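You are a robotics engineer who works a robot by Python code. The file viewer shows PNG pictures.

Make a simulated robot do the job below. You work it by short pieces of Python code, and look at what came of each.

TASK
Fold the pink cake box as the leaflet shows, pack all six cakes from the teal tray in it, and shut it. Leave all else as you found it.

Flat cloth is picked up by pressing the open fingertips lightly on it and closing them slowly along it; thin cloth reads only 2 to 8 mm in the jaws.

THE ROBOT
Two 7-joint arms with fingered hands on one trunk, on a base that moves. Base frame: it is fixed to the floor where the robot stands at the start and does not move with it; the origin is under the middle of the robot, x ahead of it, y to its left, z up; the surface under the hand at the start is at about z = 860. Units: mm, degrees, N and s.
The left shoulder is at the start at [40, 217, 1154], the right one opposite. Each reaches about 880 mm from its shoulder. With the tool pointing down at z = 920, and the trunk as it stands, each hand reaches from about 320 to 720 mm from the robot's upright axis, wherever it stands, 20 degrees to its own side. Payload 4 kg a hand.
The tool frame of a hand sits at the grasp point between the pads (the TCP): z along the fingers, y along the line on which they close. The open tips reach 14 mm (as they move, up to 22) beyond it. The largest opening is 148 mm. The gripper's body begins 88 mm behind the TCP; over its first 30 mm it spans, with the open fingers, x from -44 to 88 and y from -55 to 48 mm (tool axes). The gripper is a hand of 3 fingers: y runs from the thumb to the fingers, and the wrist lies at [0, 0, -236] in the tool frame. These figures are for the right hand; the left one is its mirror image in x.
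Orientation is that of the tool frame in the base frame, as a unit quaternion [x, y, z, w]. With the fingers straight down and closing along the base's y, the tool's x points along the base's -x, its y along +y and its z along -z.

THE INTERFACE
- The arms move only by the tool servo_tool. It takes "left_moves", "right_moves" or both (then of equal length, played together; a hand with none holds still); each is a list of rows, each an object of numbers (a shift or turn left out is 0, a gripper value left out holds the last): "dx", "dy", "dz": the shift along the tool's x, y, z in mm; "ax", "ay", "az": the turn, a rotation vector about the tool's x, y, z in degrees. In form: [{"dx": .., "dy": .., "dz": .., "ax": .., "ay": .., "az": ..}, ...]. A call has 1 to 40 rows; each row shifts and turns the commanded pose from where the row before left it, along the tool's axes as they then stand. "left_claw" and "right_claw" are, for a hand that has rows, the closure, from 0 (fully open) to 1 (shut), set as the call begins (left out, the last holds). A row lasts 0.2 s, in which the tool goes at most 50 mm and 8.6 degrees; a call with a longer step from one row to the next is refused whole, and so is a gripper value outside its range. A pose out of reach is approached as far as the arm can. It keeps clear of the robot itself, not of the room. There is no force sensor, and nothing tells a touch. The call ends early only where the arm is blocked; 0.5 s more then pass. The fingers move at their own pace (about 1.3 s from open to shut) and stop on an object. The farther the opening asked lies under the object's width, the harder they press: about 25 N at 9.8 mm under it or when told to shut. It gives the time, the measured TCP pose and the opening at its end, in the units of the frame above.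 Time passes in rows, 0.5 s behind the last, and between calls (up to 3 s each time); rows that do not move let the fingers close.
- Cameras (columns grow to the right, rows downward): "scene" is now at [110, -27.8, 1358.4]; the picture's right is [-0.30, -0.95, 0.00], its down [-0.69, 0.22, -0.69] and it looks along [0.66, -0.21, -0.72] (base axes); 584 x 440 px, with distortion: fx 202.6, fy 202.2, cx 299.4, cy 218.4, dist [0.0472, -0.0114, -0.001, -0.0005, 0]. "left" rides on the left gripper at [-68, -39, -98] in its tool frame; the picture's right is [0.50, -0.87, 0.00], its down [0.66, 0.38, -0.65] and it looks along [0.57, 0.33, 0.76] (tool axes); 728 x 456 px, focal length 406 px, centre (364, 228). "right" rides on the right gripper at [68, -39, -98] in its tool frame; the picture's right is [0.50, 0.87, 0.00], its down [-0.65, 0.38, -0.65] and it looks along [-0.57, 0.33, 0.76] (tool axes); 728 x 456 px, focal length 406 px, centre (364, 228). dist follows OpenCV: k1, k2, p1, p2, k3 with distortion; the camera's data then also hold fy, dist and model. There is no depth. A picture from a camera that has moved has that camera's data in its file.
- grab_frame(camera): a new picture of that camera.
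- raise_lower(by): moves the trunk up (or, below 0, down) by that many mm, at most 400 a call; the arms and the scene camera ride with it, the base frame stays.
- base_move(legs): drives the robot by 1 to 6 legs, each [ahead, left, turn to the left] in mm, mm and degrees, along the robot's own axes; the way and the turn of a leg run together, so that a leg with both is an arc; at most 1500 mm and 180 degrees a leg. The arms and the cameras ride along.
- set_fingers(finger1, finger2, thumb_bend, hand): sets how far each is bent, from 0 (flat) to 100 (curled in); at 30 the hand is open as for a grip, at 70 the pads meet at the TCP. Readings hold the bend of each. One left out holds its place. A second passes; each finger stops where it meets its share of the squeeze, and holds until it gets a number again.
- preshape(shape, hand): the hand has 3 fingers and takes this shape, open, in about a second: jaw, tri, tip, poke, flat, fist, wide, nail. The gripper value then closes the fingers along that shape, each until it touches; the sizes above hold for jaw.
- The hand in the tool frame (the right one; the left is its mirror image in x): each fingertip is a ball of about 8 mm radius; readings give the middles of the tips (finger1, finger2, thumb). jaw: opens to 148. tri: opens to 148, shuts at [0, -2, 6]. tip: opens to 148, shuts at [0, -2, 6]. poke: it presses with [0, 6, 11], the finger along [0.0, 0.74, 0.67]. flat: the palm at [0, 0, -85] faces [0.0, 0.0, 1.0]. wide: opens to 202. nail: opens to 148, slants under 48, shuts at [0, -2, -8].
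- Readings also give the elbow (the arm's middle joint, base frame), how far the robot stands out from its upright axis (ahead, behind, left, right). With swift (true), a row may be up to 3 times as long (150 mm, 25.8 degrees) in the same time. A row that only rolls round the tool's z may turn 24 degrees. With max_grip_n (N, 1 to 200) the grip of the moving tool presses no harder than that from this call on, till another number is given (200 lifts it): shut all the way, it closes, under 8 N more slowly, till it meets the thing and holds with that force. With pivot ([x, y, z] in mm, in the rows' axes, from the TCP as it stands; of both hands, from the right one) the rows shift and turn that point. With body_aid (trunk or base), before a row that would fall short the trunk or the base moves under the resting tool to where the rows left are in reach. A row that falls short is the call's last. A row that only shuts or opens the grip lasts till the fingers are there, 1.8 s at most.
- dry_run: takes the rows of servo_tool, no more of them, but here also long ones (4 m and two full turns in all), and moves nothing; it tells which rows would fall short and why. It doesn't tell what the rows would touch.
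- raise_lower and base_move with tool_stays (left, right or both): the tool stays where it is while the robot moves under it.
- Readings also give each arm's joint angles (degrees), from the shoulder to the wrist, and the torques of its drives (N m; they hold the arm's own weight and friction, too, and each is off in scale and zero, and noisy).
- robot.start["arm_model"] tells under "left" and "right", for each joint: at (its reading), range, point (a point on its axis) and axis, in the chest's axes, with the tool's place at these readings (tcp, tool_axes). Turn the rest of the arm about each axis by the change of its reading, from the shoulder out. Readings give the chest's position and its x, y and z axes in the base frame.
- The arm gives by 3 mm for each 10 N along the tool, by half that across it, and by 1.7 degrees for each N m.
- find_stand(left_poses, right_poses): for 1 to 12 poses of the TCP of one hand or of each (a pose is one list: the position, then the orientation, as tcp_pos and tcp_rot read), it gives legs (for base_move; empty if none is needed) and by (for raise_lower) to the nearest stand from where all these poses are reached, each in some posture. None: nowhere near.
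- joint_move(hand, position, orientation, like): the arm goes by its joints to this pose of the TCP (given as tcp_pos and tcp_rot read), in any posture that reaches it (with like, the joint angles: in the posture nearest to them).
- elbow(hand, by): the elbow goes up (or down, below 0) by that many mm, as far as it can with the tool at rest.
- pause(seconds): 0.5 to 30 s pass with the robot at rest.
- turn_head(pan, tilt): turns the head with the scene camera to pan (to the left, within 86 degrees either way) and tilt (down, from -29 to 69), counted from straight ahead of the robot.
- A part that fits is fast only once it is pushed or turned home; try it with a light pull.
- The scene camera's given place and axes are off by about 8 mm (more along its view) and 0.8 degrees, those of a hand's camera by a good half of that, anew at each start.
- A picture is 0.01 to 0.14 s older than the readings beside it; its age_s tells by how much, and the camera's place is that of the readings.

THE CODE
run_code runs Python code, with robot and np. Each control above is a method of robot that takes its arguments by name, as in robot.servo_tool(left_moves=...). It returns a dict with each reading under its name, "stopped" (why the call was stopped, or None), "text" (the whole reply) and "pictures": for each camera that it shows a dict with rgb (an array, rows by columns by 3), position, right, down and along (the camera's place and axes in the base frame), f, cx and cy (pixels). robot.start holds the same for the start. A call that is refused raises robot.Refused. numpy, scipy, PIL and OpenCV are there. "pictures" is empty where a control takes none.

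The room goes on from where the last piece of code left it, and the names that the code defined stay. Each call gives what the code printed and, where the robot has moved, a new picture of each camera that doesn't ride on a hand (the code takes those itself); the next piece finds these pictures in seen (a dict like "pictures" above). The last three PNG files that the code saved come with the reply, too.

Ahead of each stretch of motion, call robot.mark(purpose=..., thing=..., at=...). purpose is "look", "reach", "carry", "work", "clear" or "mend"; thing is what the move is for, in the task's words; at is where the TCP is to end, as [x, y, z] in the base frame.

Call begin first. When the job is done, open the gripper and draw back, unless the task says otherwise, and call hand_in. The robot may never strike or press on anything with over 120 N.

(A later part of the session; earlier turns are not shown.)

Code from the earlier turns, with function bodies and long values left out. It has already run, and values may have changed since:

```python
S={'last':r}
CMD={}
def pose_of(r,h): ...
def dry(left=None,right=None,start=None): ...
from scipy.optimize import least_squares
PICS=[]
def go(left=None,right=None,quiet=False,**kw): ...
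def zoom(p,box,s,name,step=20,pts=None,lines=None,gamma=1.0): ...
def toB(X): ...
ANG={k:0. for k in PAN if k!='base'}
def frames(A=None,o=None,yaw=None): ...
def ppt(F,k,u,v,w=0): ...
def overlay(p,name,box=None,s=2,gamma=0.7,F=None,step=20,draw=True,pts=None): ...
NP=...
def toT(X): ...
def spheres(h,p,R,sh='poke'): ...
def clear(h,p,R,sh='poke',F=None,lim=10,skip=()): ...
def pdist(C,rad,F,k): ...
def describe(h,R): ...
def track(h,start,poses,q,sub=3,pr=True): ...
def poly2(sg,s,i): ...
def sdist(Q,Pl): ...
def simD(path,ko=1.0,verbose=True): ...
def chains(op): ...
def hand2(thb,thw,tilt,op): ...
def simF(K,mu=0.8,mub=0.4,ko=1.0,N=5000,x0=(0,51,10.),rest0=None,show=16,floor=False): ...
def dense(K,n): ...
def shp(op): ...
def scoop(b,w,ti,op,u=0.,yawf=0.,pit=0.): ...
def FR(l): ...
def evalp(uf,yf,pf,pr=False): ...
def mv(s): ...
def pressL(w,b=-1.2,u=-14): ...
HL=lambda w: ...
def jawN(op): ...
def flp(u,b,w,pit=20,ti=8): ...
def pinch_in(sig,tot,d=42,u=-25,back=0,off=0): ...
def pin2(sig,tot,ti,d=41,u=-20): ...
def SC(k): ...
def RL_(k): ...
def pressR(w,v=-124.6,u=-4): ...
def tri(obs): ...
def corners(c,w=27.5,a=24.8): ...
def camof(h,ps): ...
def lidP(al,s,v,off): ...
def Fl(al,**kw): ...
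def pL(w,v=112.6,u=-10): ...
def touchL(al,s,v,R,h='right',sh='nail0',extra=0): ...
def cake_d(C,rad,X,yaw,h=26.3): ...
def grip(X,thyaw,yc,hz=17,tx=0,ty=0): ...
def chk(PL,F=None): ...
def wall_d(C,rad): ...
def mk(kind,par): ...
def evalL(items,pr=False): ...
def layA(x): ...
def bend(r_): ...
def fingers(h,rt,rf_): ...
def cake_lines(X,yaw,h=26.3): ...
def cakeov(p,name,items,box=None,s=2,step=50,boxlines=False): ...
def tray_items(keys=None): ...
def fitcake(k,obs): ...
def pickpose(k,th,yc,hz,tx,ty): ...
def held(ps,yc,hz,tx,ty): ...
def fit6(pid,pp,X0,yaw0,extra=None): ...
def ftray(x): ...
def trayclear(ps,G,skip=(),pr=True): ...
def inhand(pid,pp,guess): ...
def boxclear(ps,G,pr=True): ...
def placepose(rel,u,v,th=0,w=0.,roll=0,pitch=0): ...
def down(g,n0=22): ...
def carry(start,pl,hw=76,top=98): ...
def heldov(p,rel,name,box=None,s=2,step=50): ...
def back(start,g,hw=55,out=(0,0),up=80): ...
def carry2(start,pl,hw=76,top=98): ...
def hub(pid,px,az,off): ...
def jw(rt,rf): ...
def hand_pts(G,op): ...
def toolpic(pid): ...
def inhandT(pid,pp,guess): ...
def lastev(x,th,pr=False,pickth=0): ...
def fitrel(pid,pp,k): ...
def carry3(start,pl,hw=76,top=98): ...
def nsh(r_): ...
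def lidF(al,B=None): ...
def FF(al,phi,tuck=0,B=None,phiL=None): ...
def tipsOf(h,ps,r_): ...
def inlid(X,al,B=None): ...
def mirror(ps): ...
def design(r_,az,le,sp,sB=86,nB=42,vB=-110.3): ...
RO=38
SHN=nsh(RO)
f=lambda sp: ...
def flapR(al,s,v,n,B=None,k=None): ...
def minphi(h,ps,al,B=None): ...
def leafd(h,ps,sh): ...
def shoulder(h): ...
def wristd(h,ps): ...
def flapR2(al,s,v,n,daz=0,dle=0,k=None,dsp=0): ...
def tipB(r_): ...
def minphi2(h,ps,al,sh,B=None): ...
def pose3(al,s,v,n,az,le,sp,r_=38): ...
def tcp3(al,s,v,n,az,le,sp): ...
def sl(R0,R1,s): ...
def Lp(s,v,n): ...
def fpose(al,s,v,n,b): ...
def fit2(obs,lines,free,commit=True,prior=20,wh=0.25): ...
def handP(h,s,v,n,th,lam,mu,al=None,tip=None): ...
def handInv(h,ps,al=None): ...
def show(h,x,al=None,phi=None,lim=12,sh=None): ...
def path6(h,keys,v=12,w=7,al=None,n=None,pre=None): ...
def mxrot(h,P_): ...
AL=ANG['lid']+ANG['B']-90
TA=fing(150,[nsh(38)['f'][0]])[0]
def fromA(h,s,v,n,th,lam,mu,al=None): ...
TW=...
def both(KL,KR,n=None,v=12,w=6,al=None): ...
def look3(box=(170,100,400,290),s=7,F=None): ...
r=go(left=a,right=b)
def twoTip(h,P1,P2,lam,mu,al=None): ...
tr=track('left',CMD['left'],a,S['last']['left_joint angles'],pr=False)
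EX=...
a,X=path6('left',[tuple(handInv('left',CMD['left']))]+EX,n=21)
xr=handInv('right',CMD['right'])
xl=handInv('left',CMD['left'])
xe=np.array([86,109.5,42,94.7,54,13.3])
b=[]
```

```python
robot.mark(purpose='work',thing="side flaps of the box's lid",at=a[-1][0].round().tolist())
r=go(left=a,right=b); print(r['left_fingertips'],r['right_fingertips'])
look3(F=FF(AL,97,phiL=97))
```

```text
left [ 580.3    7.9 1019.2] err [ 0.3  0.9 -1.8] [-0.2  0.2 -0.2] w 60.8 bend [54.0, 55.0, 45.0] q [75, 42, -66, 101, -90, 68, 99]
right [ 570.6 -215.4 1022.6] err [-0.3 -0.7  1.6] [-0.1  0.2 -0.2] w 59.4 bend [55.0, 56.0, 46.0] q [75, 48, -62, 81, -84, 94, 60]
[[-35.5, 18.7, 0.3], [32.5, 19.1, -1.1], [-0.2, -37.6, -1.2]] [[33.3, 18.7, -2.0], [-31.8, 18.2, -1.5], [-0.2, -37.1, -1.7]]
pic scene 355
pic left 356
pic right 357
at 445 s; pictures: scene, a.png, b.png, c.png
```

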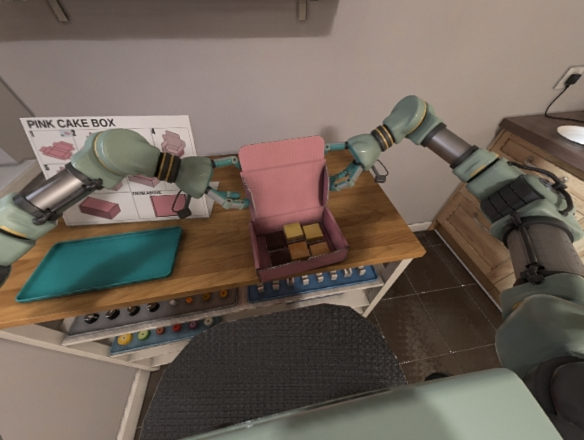

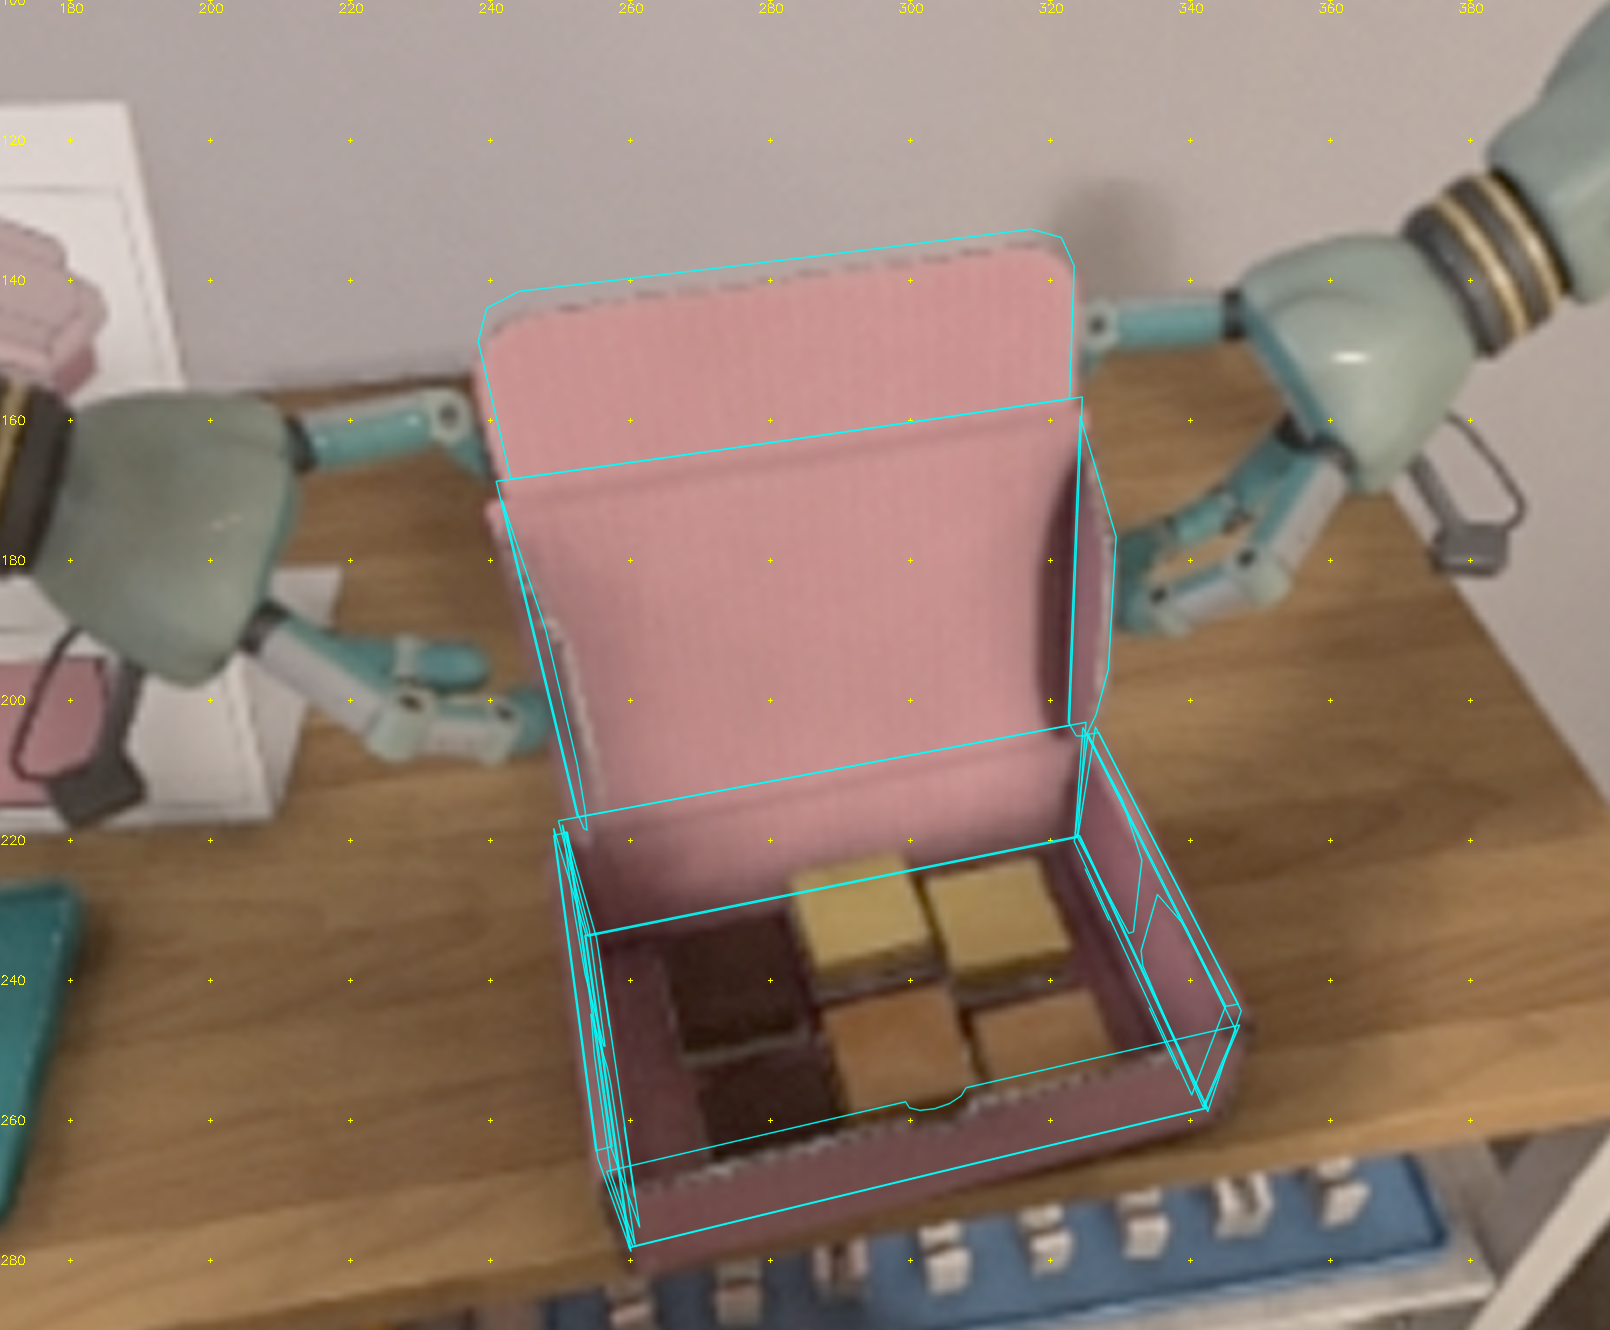

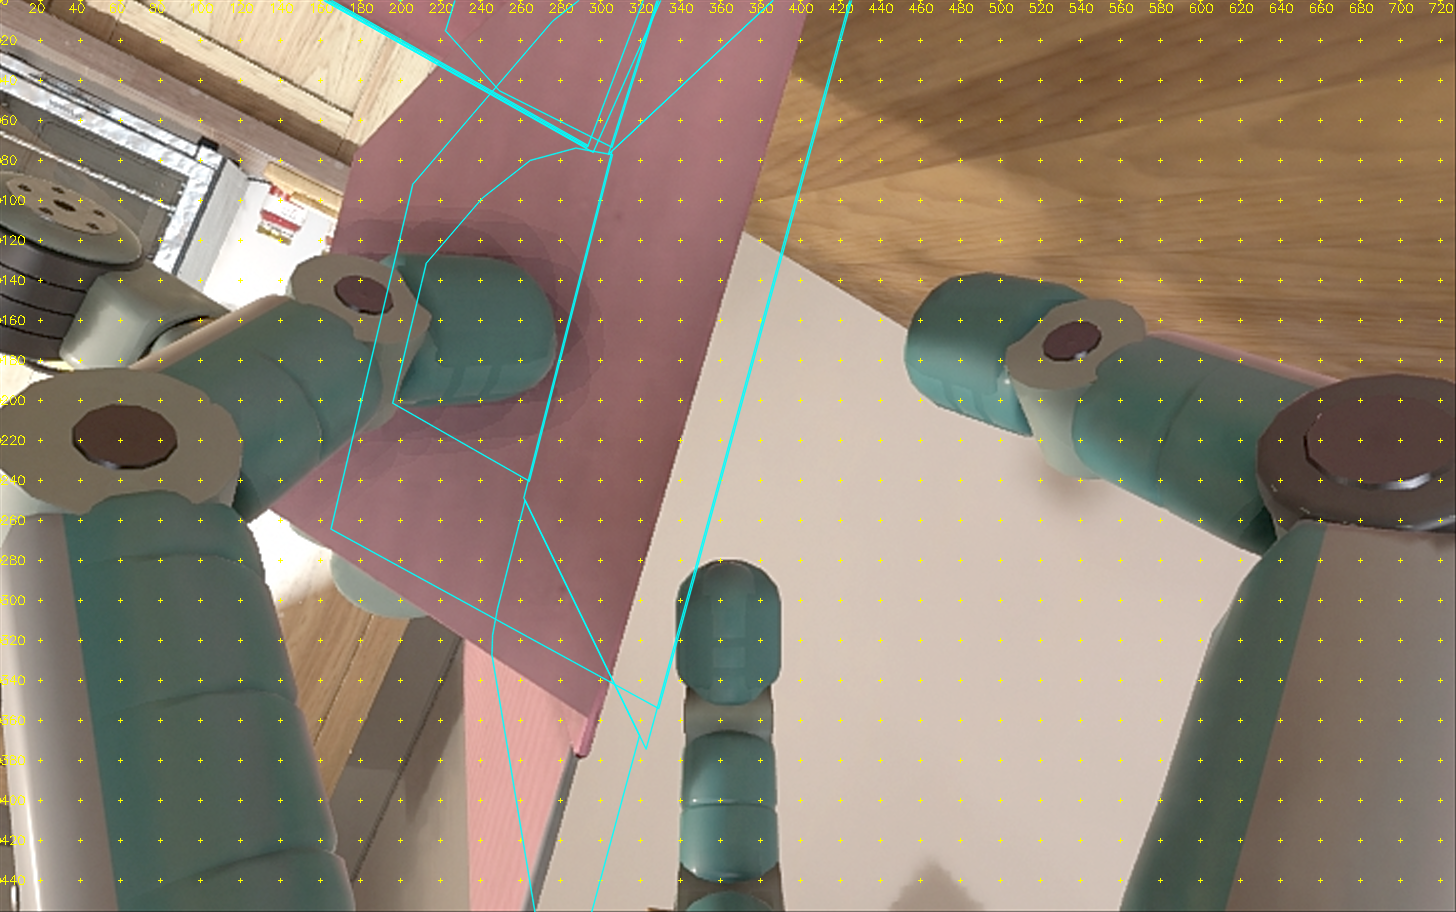

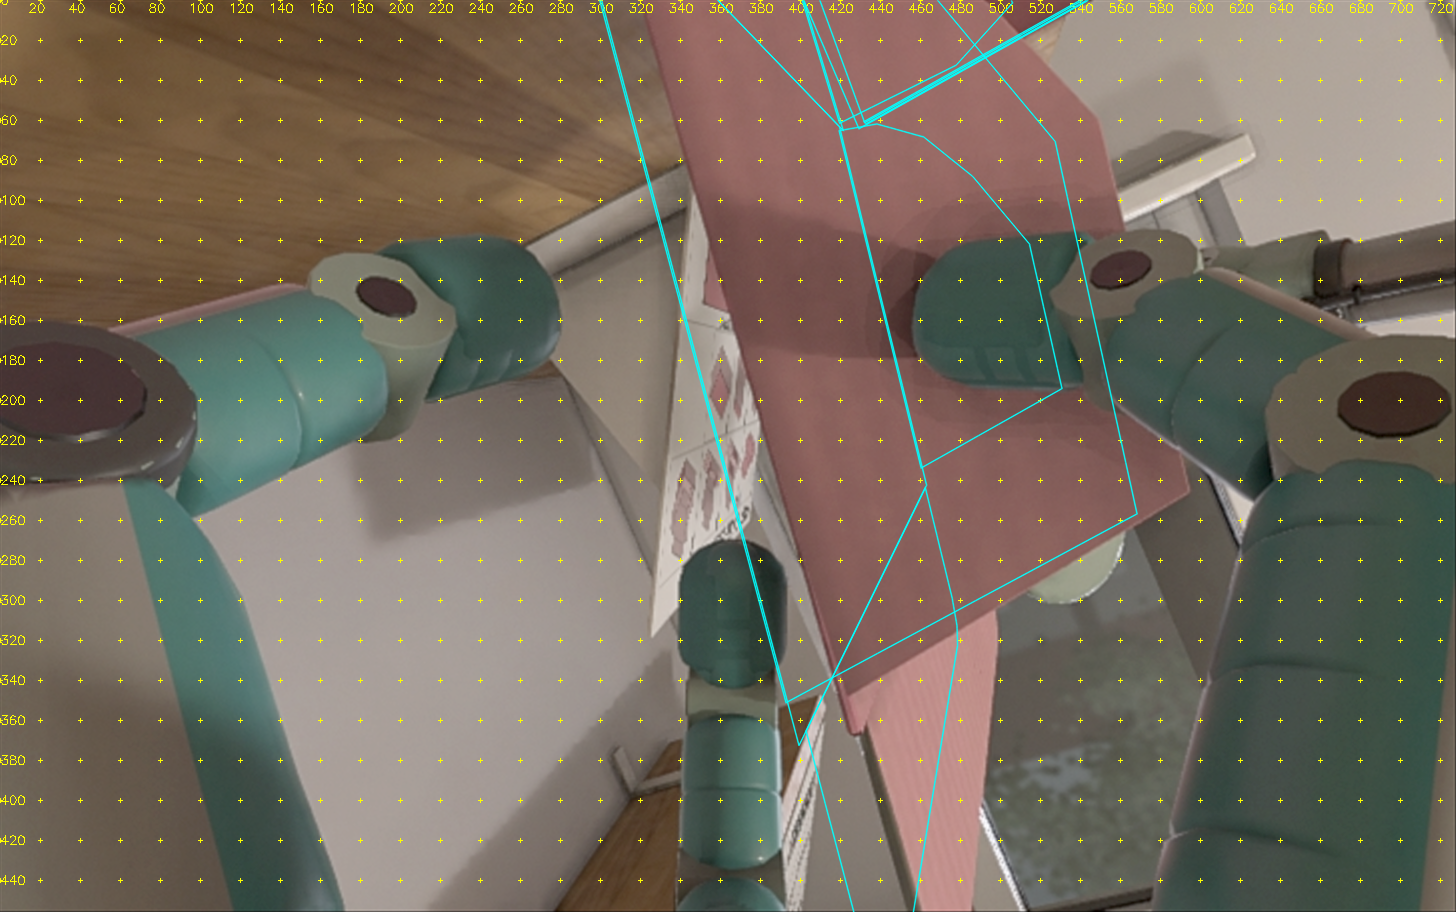

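```python
zoom(PICS[355],(210,125,360,290),10,'a.png',step=10,gamma=0.7)
```

```text
at 445 s; pictures: a.png
```

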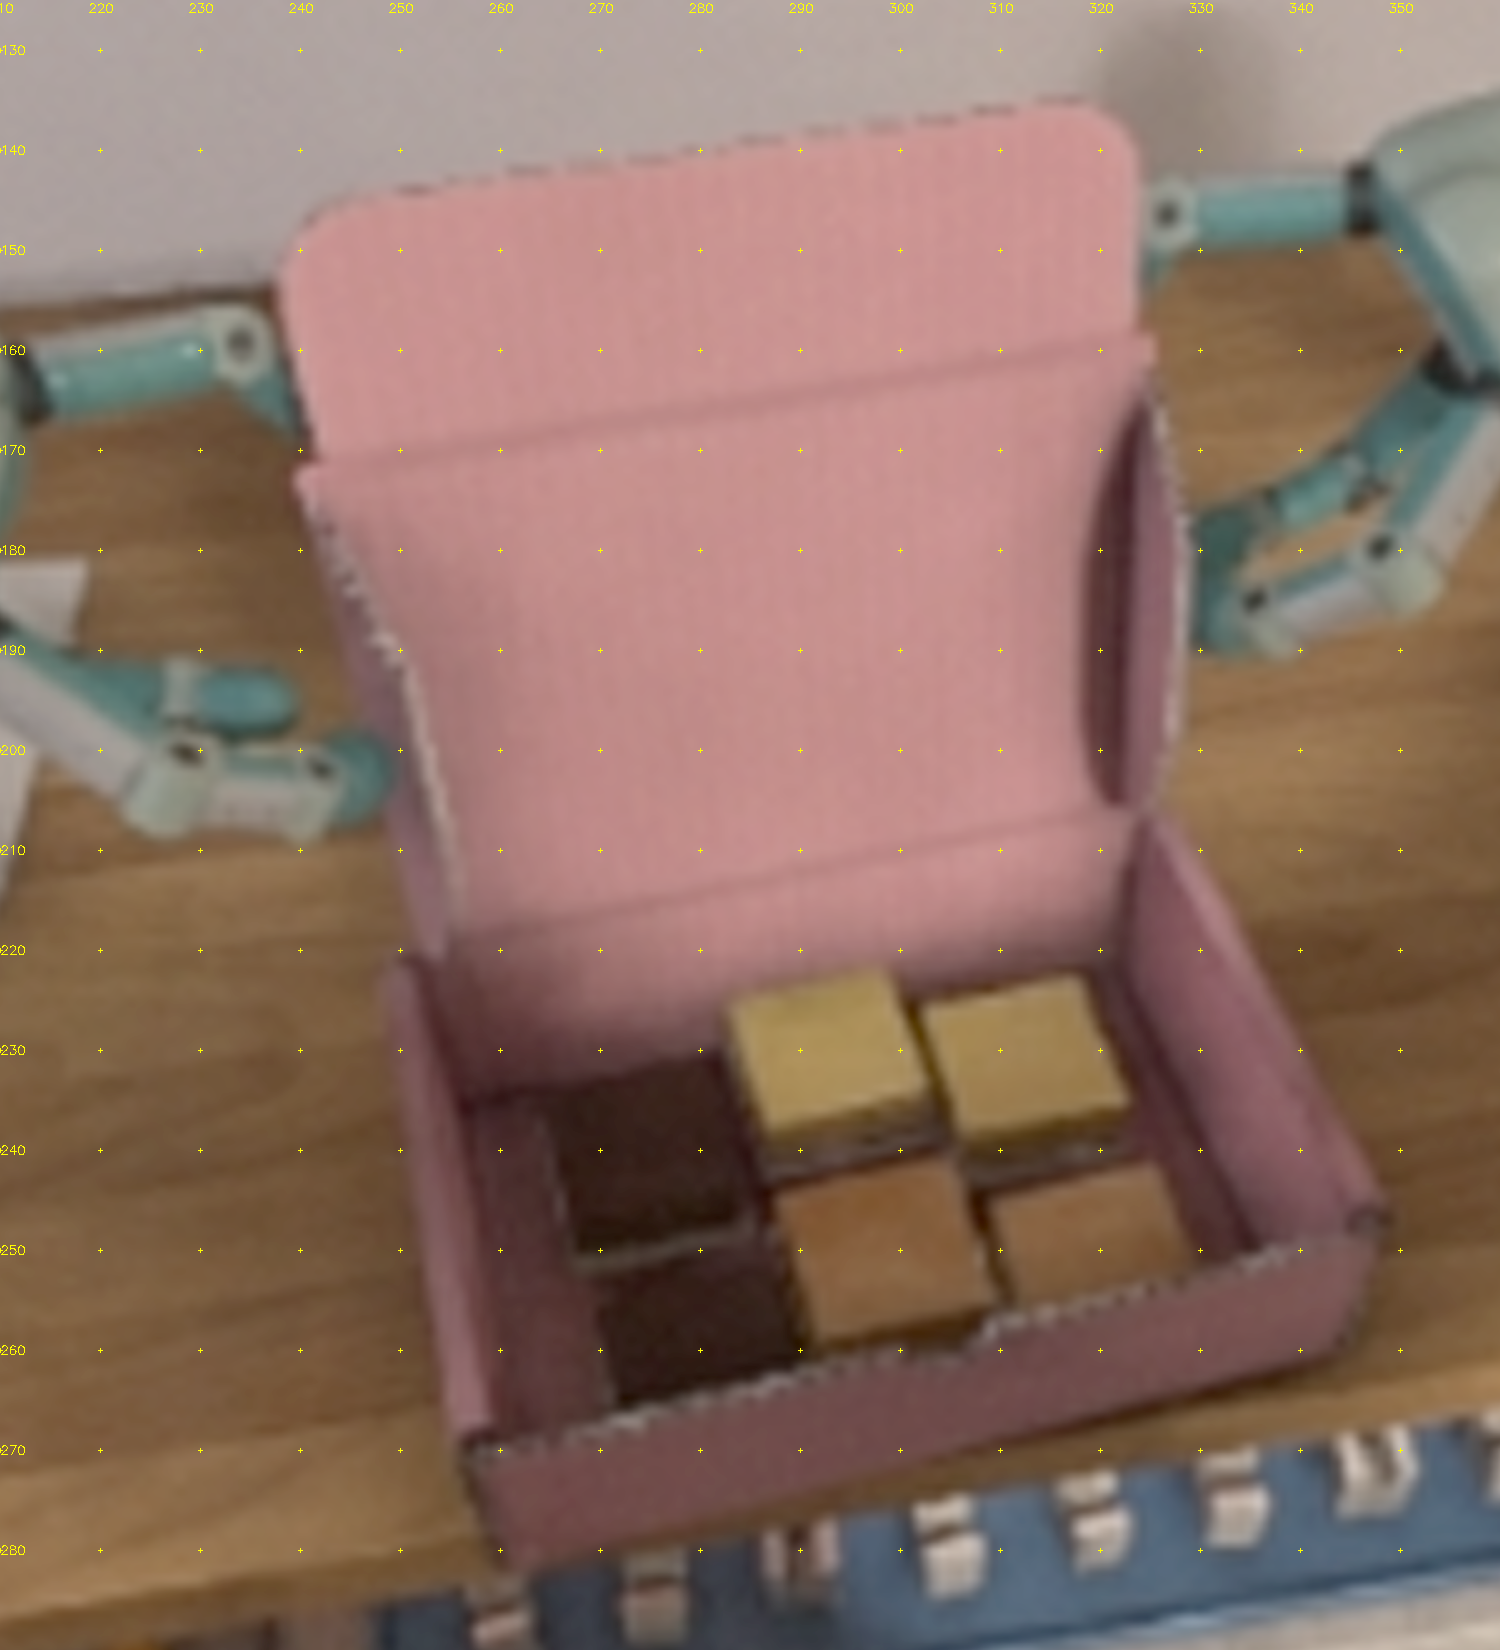

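```python
ANG['fL']=100; ANG['fR']=100
OB={355:{'FL':(261.2,281.6),'FR':(344.6,259.6),'FWl':(257,270.3),'FWr':(348,249),'lidR':(323.6,206),'lidFL':(239.7,171.8),'lidFR':(325,158.4),'Lfa':(250.7,191.5),'Rfa':(328.3,180),'Rfb':(327.2,198),'nL':(300.6,260.2),'nR':(308.8,258)},
 356:{('lid',294,107,-0.8):(292,377),('fL',210,166,-1):(177,76),('fL',286.5,107,-1):(297,358)},
 357:{('lid',294,-107,-0.8):(427,367),('fR',210,-166,-1):(549,59),('fR',267,-166,-1):(595,245),('fR',286.5,-107,-1):(423,349)}}
fit2(OB,[(356,'lid',(150,107,-1.7),(280,107,-1.7),[(402,0),(320,300)]),(357,'lid',(150,-107,-1.7),(280,-107,-1.7),[(323,0),(372,190)])],['x','y','yaw','lid','fL','fR','B'])
AL=ANG['lid']+ANG['B']-90
for h in CMD: print(h,clear(h,*pose_of(S['last'],h),SHN),{k:inlid(x,AL).round(1).tolist() for k,x in tipsOf(h,pose_of(S['last'],h),RO).items()},handInv(h,CMD[h]).round(1))
overlay(PICS[355],'a.png',(210,125,360,290),10);overlay(PICS[356],'b.png',None,2); overlay(PICS[357],'c.png',None,2)
print(lidF(AL)[0],[toT(ppt(frames(),*NP[k])).round() for k in ('FL','FR')])
```

```text
res [-0.6, 0.3, -1.2, 1.1, 0.1, 0.3, 0.0, -0.7, -0.6, -1.0, 1.3, -0.0, -0.6, 0.6, 0.2, 1.1, -0.4, -0.7, -0.5, 0.1, -0.4, -0.3, -0.1, -0.2, 0.3, -0.6, -0.0, -0.0, 0.2, -0.9, -0.3, 0.3, 0.7, -0.2, 0.2, 0.4, -0.4, -0.3, 0.1, -0.7, -0.6, 0.4]
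[474.5 -98.8 861.8] -1.69 {'B': 84.5, 'lid': -3.0, 'fL': 104.0, 'fR': 102.5} alpha -8.5 T [-142.6    0.9    0. ]
left {'fL:f10': -0.4} {'th': [68.1, 130.0, -29.0], 'f1': [86.4, 108.9, 30.6], 'f2': [121.2, 91.6, -22.5]} [ 88.  107.9  31.1  93.5  54.   11.3]
right {'lid:f20': 9.4, 'fR:f10': 2.2} {'th': [71.0, -134.6, -24.8], 'f1': [89.3, -111.7, 34.1], 'f2': [124.0, -95.9, -19.6]} [ 87.7 111.1  33.6  95.9  53.9  13.2]
[82.17295697 -0.         67.82246406] [array([-231.,  108.,    0.]), array([-209., -122.,    0.])]
at 445 s; pictures: a.png, b.png, c.png
```

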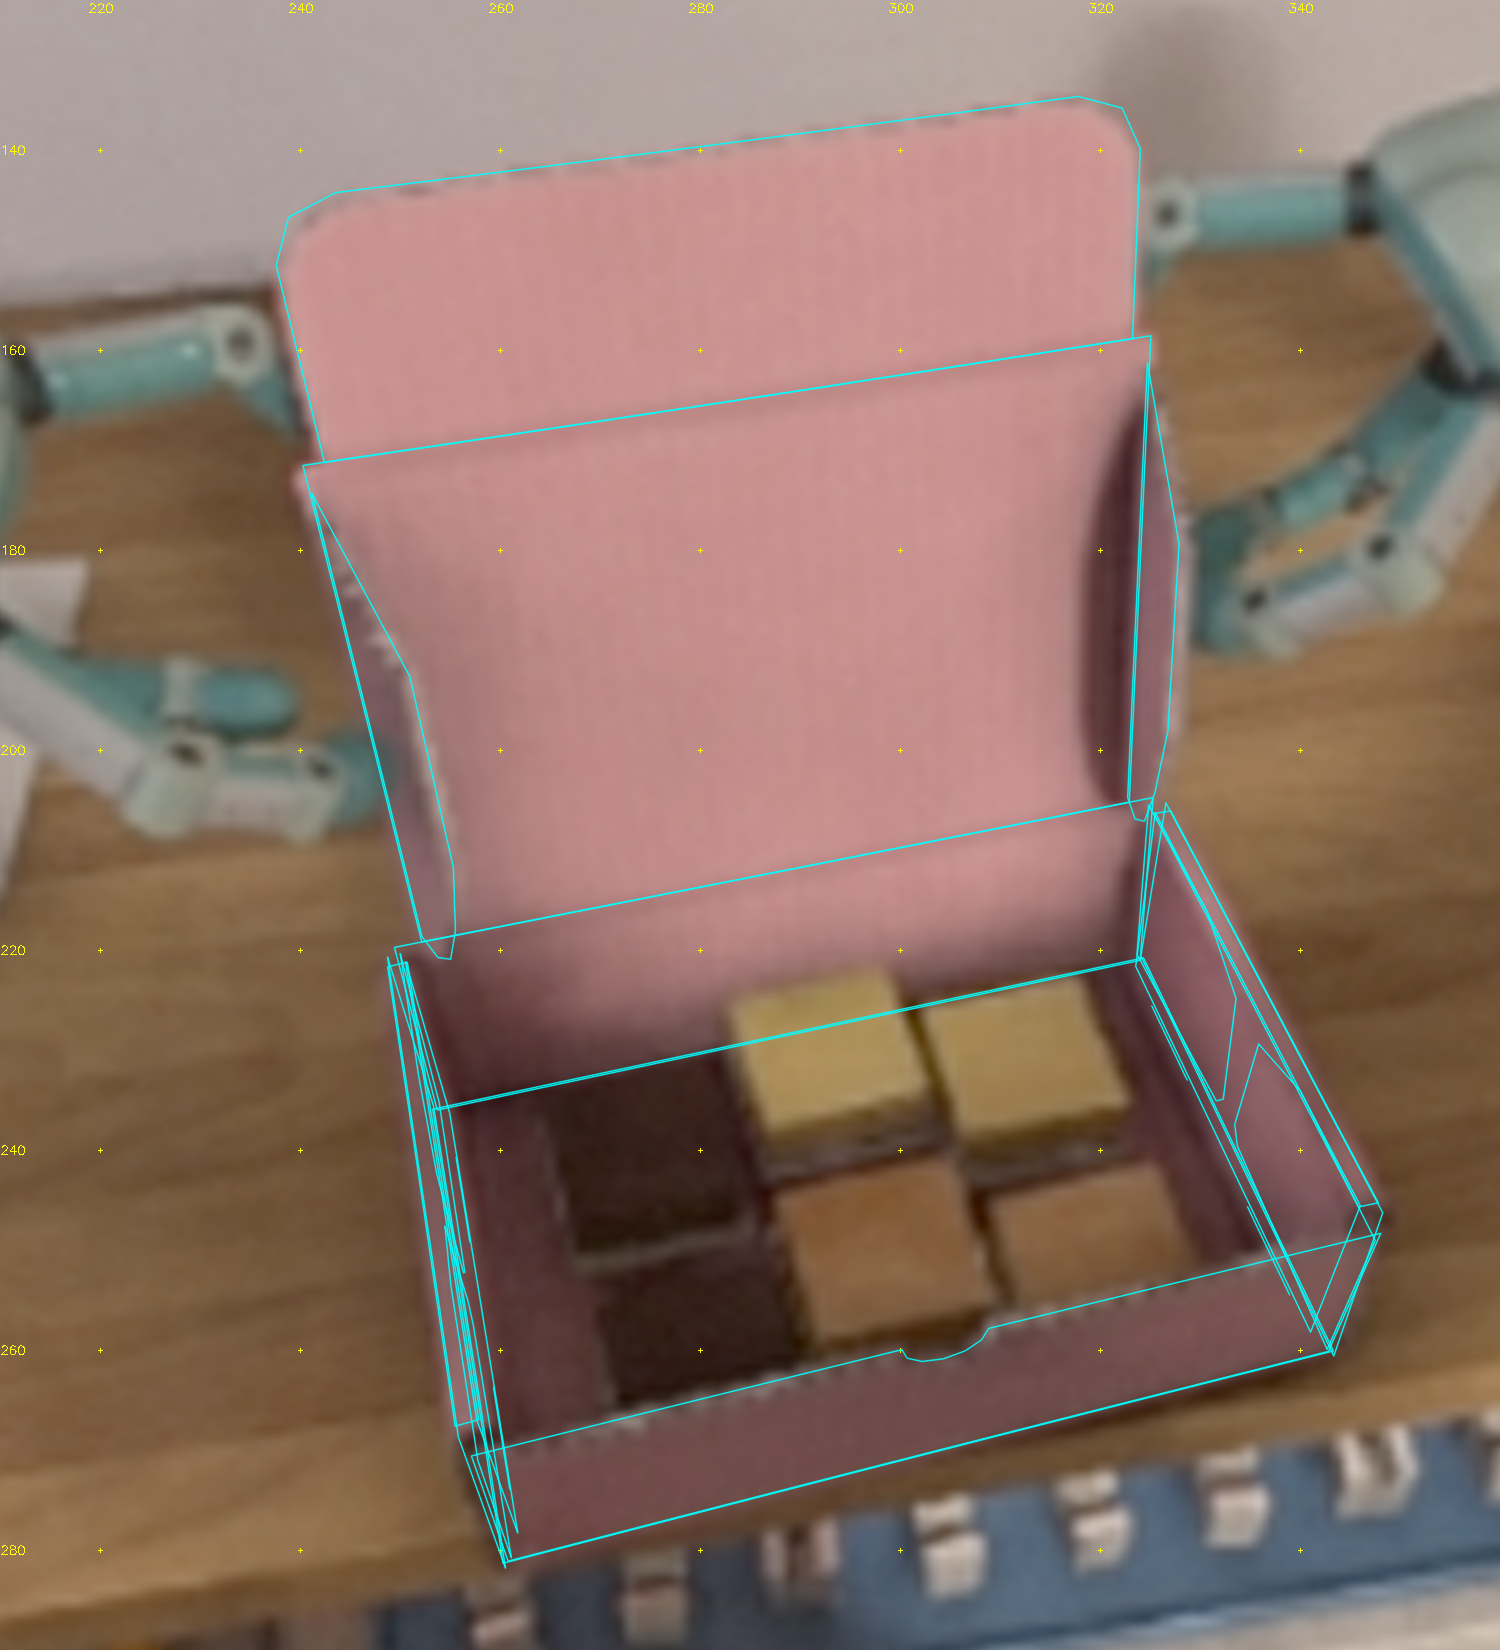

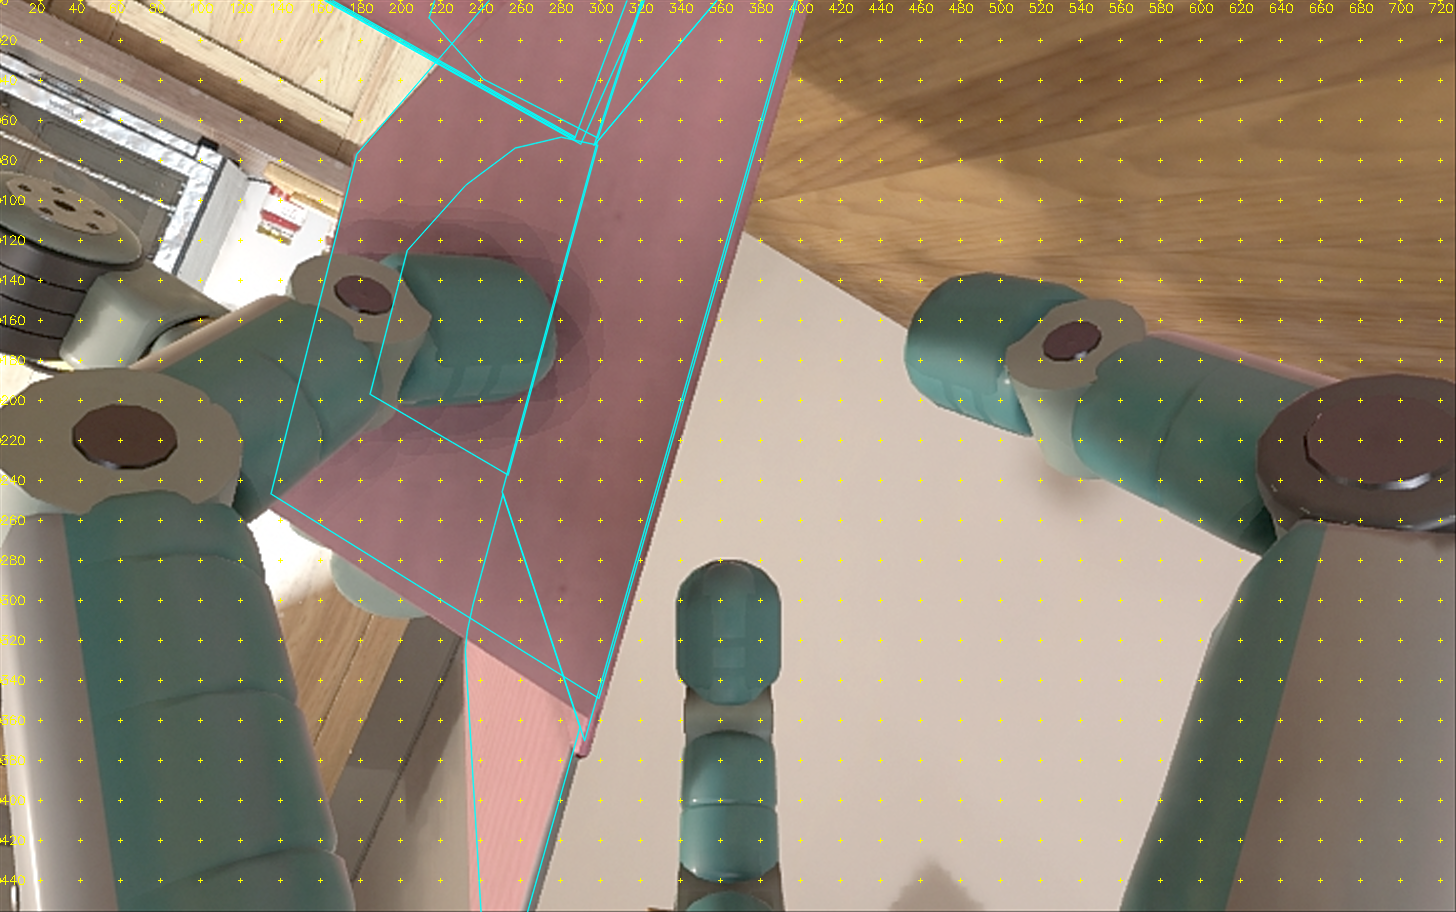

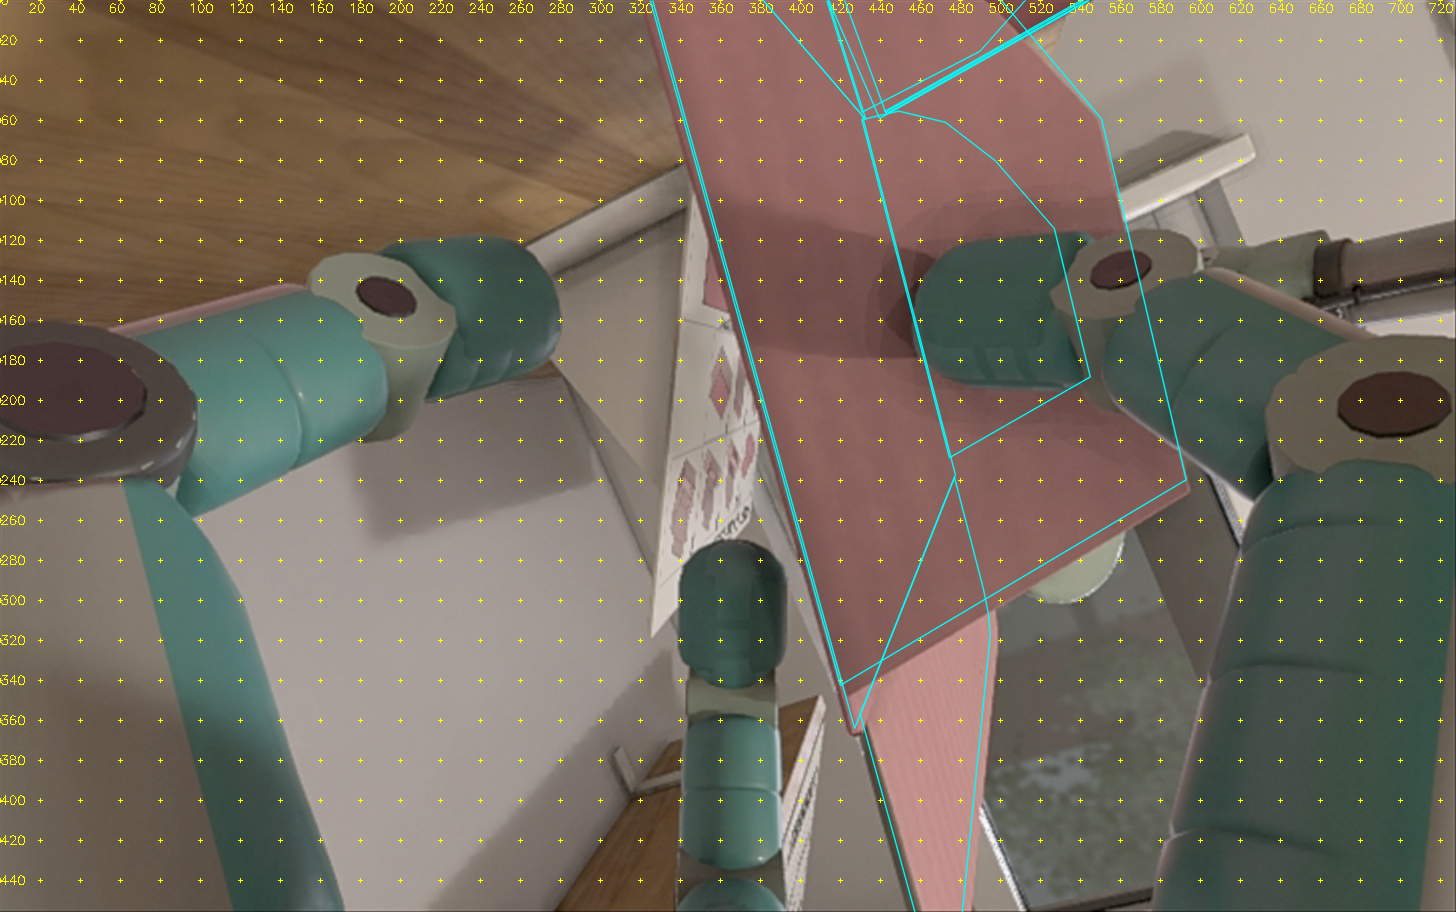

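```python
def swk(al,s,n,lam,mu,v=110.0): return twoTip('right',(s,v,n),(s+36,v-17,n-53),lam,mu,al=al)+(al,)
SW=[swk(-6,85,33,54,13),swk(8,81,36,57,9),swk(25,78,39,62,4),swk(46,76,42,66,1)]
for k in SW: print(k); show('right',k[:6],al=k[6])
SWL=[(k[0],k[1]-0.5)+k[2:] for k in SW]
a,XA=path6('left',[tuple(handInv('left',CMD['left']))+(AL,)]+SWL,n=16,v=14,w=6); b,XB=path6('right',[tuple(handInv('right',CMD['right']))+(AL,)]+SW,n=16,v=14,w=6)
print(XA[:,[0,1,2,6]].round(1).T); print(XB[:,[0,1,2,6]].round(1).T)
for h,P_ in (('left',a),('right',b)):
    tr=track(h,CMD[h],P_,S['last'][h+'_joint angles'],pr=False); print(h,[t[0].round().astype(int).tolist() for t in tr[::5]],round(max(t[1] for t in tr),2),describe(h,P_[-1][1]),mxrot(h,P_))
rr=dry(left=a,right=b)
```

```text
(85.0, 110.0, 33.0, 94.2, 53.9, 12.9, -6)
(85.0, 110.0, 33.0, 94.2, 53.9, 12.9) phi 102.0 {'th': [68, 132, -27], 'f1': [85, 110, 33], 'f2': [121, 93, -20]} {'lid:f20': 9.4, 'fR:f10': 0.1}
(81.0, 110.0, 36.0, 91.5, 57.5, 9.5, 8)
(81.0, 110.0, 36.0, 91.5, 57.5, 9.5) phi 101.0 {'th': [62, 128, -24], 'f1': [81, 110, 36], 'f2': [117, 93, -17]} {'lid:f20': 6.5, 'lid:f21': 11.7, 'fR:f10': 0.1}
(78.0, 110.0, 39.0, 86.7, 62.1, 4.1, 25)
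(78.0, 110.0, 39.0, 86.7, 62.1, 4.1) phi 101.0 {'th': [56, 124, -22], 'f1': [78, 110, 39], 'f2': [114, 93, -14]} {'lid:f20': 3.4, 'lid:f21': 9.6, 'tuck:f21': 11.6, 'fR:f10': 0.7, 'fR:f20': 10.2, 'fR:f21': 10.4}
(76.0, 110.0, 42.0, 83.3, 64.6, 0.2, 46)
(76.0, 110.0, 42.0, 83.3, 64.6, 0.2) phi 100.0 {'th': [53, 121, -19], 'f1': [76, 110, 42], 'f2': [112, 93, -11]} {'lid:f20': 0.6, 'lid:f21': 7.3, 'tuck:f21': 11.1, 'fR:f10': 0.5, 'fR:f20': 8.1, 'fR:f21': 8.3, 'oR:f10': 4.3, 'oR:f11': 4.3, 'sR:f10': 4.2, 'sR:f11': 4.2, 'iR:f10': 7.4, 'iR:f11': 8.2}
[[ 85.9  84.5  83.4  82.5  81.6  80.7  79.8  79.   78.3  77.7  77.2  76.8
   76.5  76.3  76.1  76. ]
 [109.2 109.5 109.5 109.5 109.5 109.5 109.5 109.5 109.5 109.5 109.5 109.5
  109.5 109.5 109.5 109.5]
 [ 32.4  33.4  34.1  34.8  35.5  36.2  37.1  37.9  38.7  39.4  40.   40.5
   41.   41.4  41.7  42. ]
 [ -7.   -5.1  -2.5   0.9   4.9   9.2  13.7  18.3  22.9  27.3  31.5  35.2
   38.4  41.2  43.7  46. ]]
[[ 85.9  84.6  83.5  82.6  81.7  80.8  79.8  79.   78.3  77.7  77.2  76.8
   76.5  76.3  76.1  76. ]
 [110.2 110.  110.  110.  110.  110.  110.  110.  110.  110.  110.  110.
  110.  110.  110.  110. ]
 [ 33.1  33.   33.4  34.2  35.3  36.2  37.1  37.9  38.7  39.4  40.   40.5
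   41.   41.4  41.7  42. ]
 [ -7.   -5.2  -2.6   0.8   4.8   9.1  13.6  18.2  22.8  27.3  31.5  35.2
   38.4  41.2  43.7  46. ]]
left [[75, 43, -66, 102, -93, 66, 101], [69, 48, -65, 116, -101, 53, 103], [60, 52, -65, 126, -114, 38, 98], [53, 53, -64, 131, -128, 31, 97]] 0.0 (-71, 73, 94) 4.535013235545448
right [[74, 48, -62, 81, -84, 92, 58], [65, 54, -54, 94, -79, 79, 53], [49, 60, -46, 104, -72, 65, 34], [39, 62, -40, 109, -68, 57, 18]] 0.0 (71, 73, -94) 4.544195828637911
every row is in reach
left fingertips at the last pose, as now bent (base frame): [[476.0, 12.0, 949.0], [487.0, -5.0, 1014.0], [535.0, 22.0, 979.0]]
right fingertips at the last pose, as now bent (base frame): [[469.0, -211.0, 953.0], [480.0, -194.0, 1015.0], [527.0, -223.0, 980.0]]
at 445 s; pictures: scene
```

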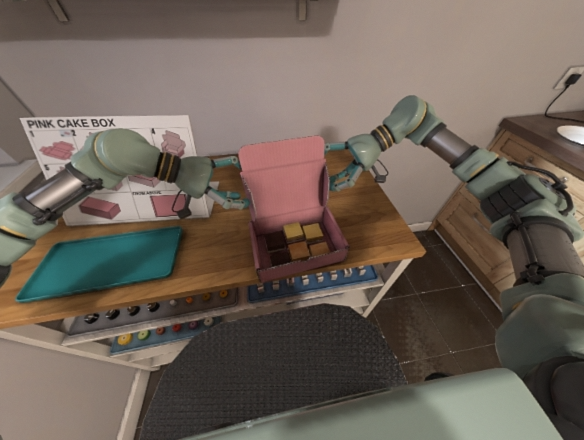

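```python
def swk(al,s,n,lam,mu,v=110.0,nA=-10.0):
    dn=nA-n; ds=np.sqrt(65.8**2-17**2-dn**2); return twoTip('right',(s,v,n),(s+ds,v-17,nA),lam,mu,al=al)+(al,)
SW=[swk(-8,85.5,32.5,58,13),swk(8,81,33,60,10),swk(25,78,37,63,5),swk(46,75.5,41,66,1)]
for k in SW: show('right',k[:6],al=k[6])
SWL=[(k[0],k[1]-0.5)+k[2:] for k in SW]
a,XA=path6('left',[tuple(handInv('left',CMD['left']))+(AL,)]+SWL,n=19,v=12,w=5); b,XB=path6('right',[tuple(handInv('right',CMD['right']))+(AL,)]+SW,n=19,v=12,w=5)
print(XA[:,[0,2,6]].round(1).T); print(XB[:,[0,2,6]].round(1).T)
print([inlid(tipsOf('right',p,RO)['f2'],x[6]).round().astype(int).tolist() for p,x in zip(b,XB)])
print(mxrot('left',a),mxrot('right',b)); rr=dry(left=a,right=b)
```

```text
(85.5, 110.0, 32.5, 85.2, 63.0, 16.3) phi 103.0 {'th': [78, 123, -32], 'f1': [85, 110, 32], 'f2': [133, 93, -10]} {'lid:f20': -0.2, 'lid:f21': 2.9, 'tuck:f20': 0.7, 'tuck:f21': 0.7, 'fR:f10': 0.5, 'fR:f20': 6.2, 'fR:f21': 10.1}
(81.0, 110.0, 33.0, 82.5, 64.9, 12.7) phi 102.0 {'th': [72, 121, -31], 'f1': [81, 110, 33], 'f2': [128, 93, -10]} {'lid:f20': -0.2, 'lid:f21': 1.7, 'tuck:f20': 1.6, 'tuck:f21': 1.6, 'fR:f10': 0.1, 'fR:f20': 5.5, 'fR:f21': 7.0}
(78.0, 110.0, 37.0, 81.4, 65.5, 6.3) phi 101.0 {'th': [63, 120, -26], 'f1': [78, 110, 37], 'f2': [121, 93, -10]} {'lid:f20': -0.1, 'lid:f21': 3.7, 'tuck:f20': 5.0, 'tuck:f21': 4.5, 'fR:f10': 0.3, 'fR:f20': 6.3, 'fR:f21': 5.7}
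(75.5, 110.0, 41.0, 81.5, 65.5, 0.7) phi 100.0 {'th': [54, 120, -21], 'f1': [75, 110, 41], 'f2': [113, 93, -10]} {'lid:f20': 0.0, 'lid:f21': 6.0, 'tuck:f20': 11.1, 'tuck:f21': 9.2, 'fR:f10': 0.3, 'fR:f20': 7.5, 'fR:f21': 6.9, 'oR:f10': 4.3, 'oR:f11': 4.3, 'sR:f10': 4.1, 'sR:f11': 4.1, 'iR:f10': 7.5, 'iR:f11': 8.3}
[[87.8 87.6 87.2 86.8 86.3 85.6 84.7 83.4 82.1 80.9 79.8 78.8 78.1 77.4
  76.9 76.4 76.1 75.8 75.5]
 [31.3 31.5 31.8 32.  32.3 32.5 32.6 32.7 32.8 33.  34.  35.6 36.9 37.9
  38.7 39.4 40.  40.5 41. ]
 [-8.4 -8.4 -8.4 -8.3 -8.2 -8.  -6.6 -2.5  3.2  8.7 14.  19.5 24.6 29.2
  33.3 37.  40.2 43.2 46. ]]
[[87.5 87.4 87.1 86.7 86.2 85.6 84.8 83.6 82.2 80.9 79.8 78.9 78.1 77.4
  76.9 76.4 76.1 75.8 75.5]
 [33.4 33.2 32.9 32.7 32.6 32.5 32.5 32.6 32.8 33.  34.  35.5 36.9 37.8
  38.7 39.4 40.  40.5 41. ]
 [-8.5 -8.4 -8.4 -8.3 -8.2 -8.  -6.8 -2.8  2.8  8.4 13.7 19.3 24.4 29.1
  33.2 36.9 40.2 43.2 46. ]]
[[125, -95, -18], [127, -94, -17], [129, -94, -15], [131, -93, -13], [132, -93, -12], [133, -93, -10], [133, -93, -9], [131, -93, -9], [130, -93, -10], [128, -93, -10], [126, -93, -10], [123, -93, -10], [121, -93, -10], [119, -93, -10], [118, -93, -10], [116, -93, -10], [115, -93, -10], [114, -93, -10], [113, -93, -10]]
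4.990946115699452 5.00426329963935
every row is in reach
left fingertips at the last pose, as now bent (base frame): [[478.0, 12.0, 949.0], [485.0, -5.0, 1015.0], [536.0, 21.0, 981.0]]
right fingertips at the last pose, as now bent (base frame): [[470.0, -211.0, 953.0], [478.0, -194.0, 1016.0], [528.0, -222.0, 983.0]]
at 445 s; pictures: scene
```

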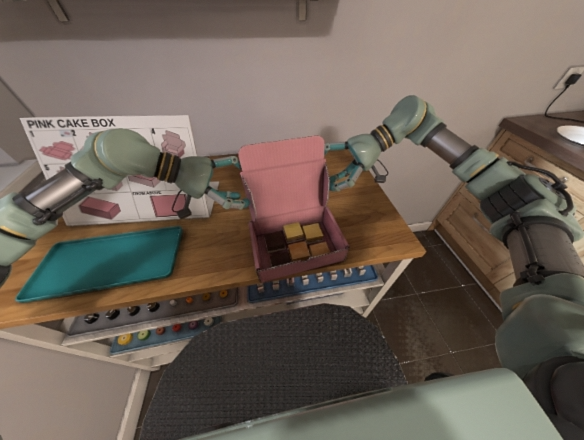

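```python
SWa,SWb,SWX=a,b,XA
robot.mark(purpose='work',thing="lid of the pink cake box",at=a[10][0].round().tolist())
r=go(left=a[:11],right=b[:11]); print(r['left_fingertips'],r['right_fingertips'])
look3(box=(190,130,400,300),s=8,F=FF(14,101))
```

```text
left [ 540.5    9.  1018.8] err [0.8 2.9 0.1] [ 0.4  0.  -0.2] w 60.3 bend [56.0, 55.0, 45.0] q [62, 50, -60, 118, -97, 46, 85]
right [ 532.9 -207.9 1020. ] err [-0.9  0.1  1.1] [0.  0.2 0.1] w 60.2 bend [55.0, 55.0, 46.0] q [58, 55, -48, 96, -73, 76, 35]
[[-32.0, 19.1, -1.5], [32.5, 19.1, -1.1], [-0.2, -37.6, -1.2]] [[32.9, 19.0, -1.0], [-34.3, 20.0, -0.5], [-0.2, -37.1, -1.7]]
pic scene 358
pic left 359
pic right 360
at 448 s; pictures: scene, a.png, b.png, c.png
```

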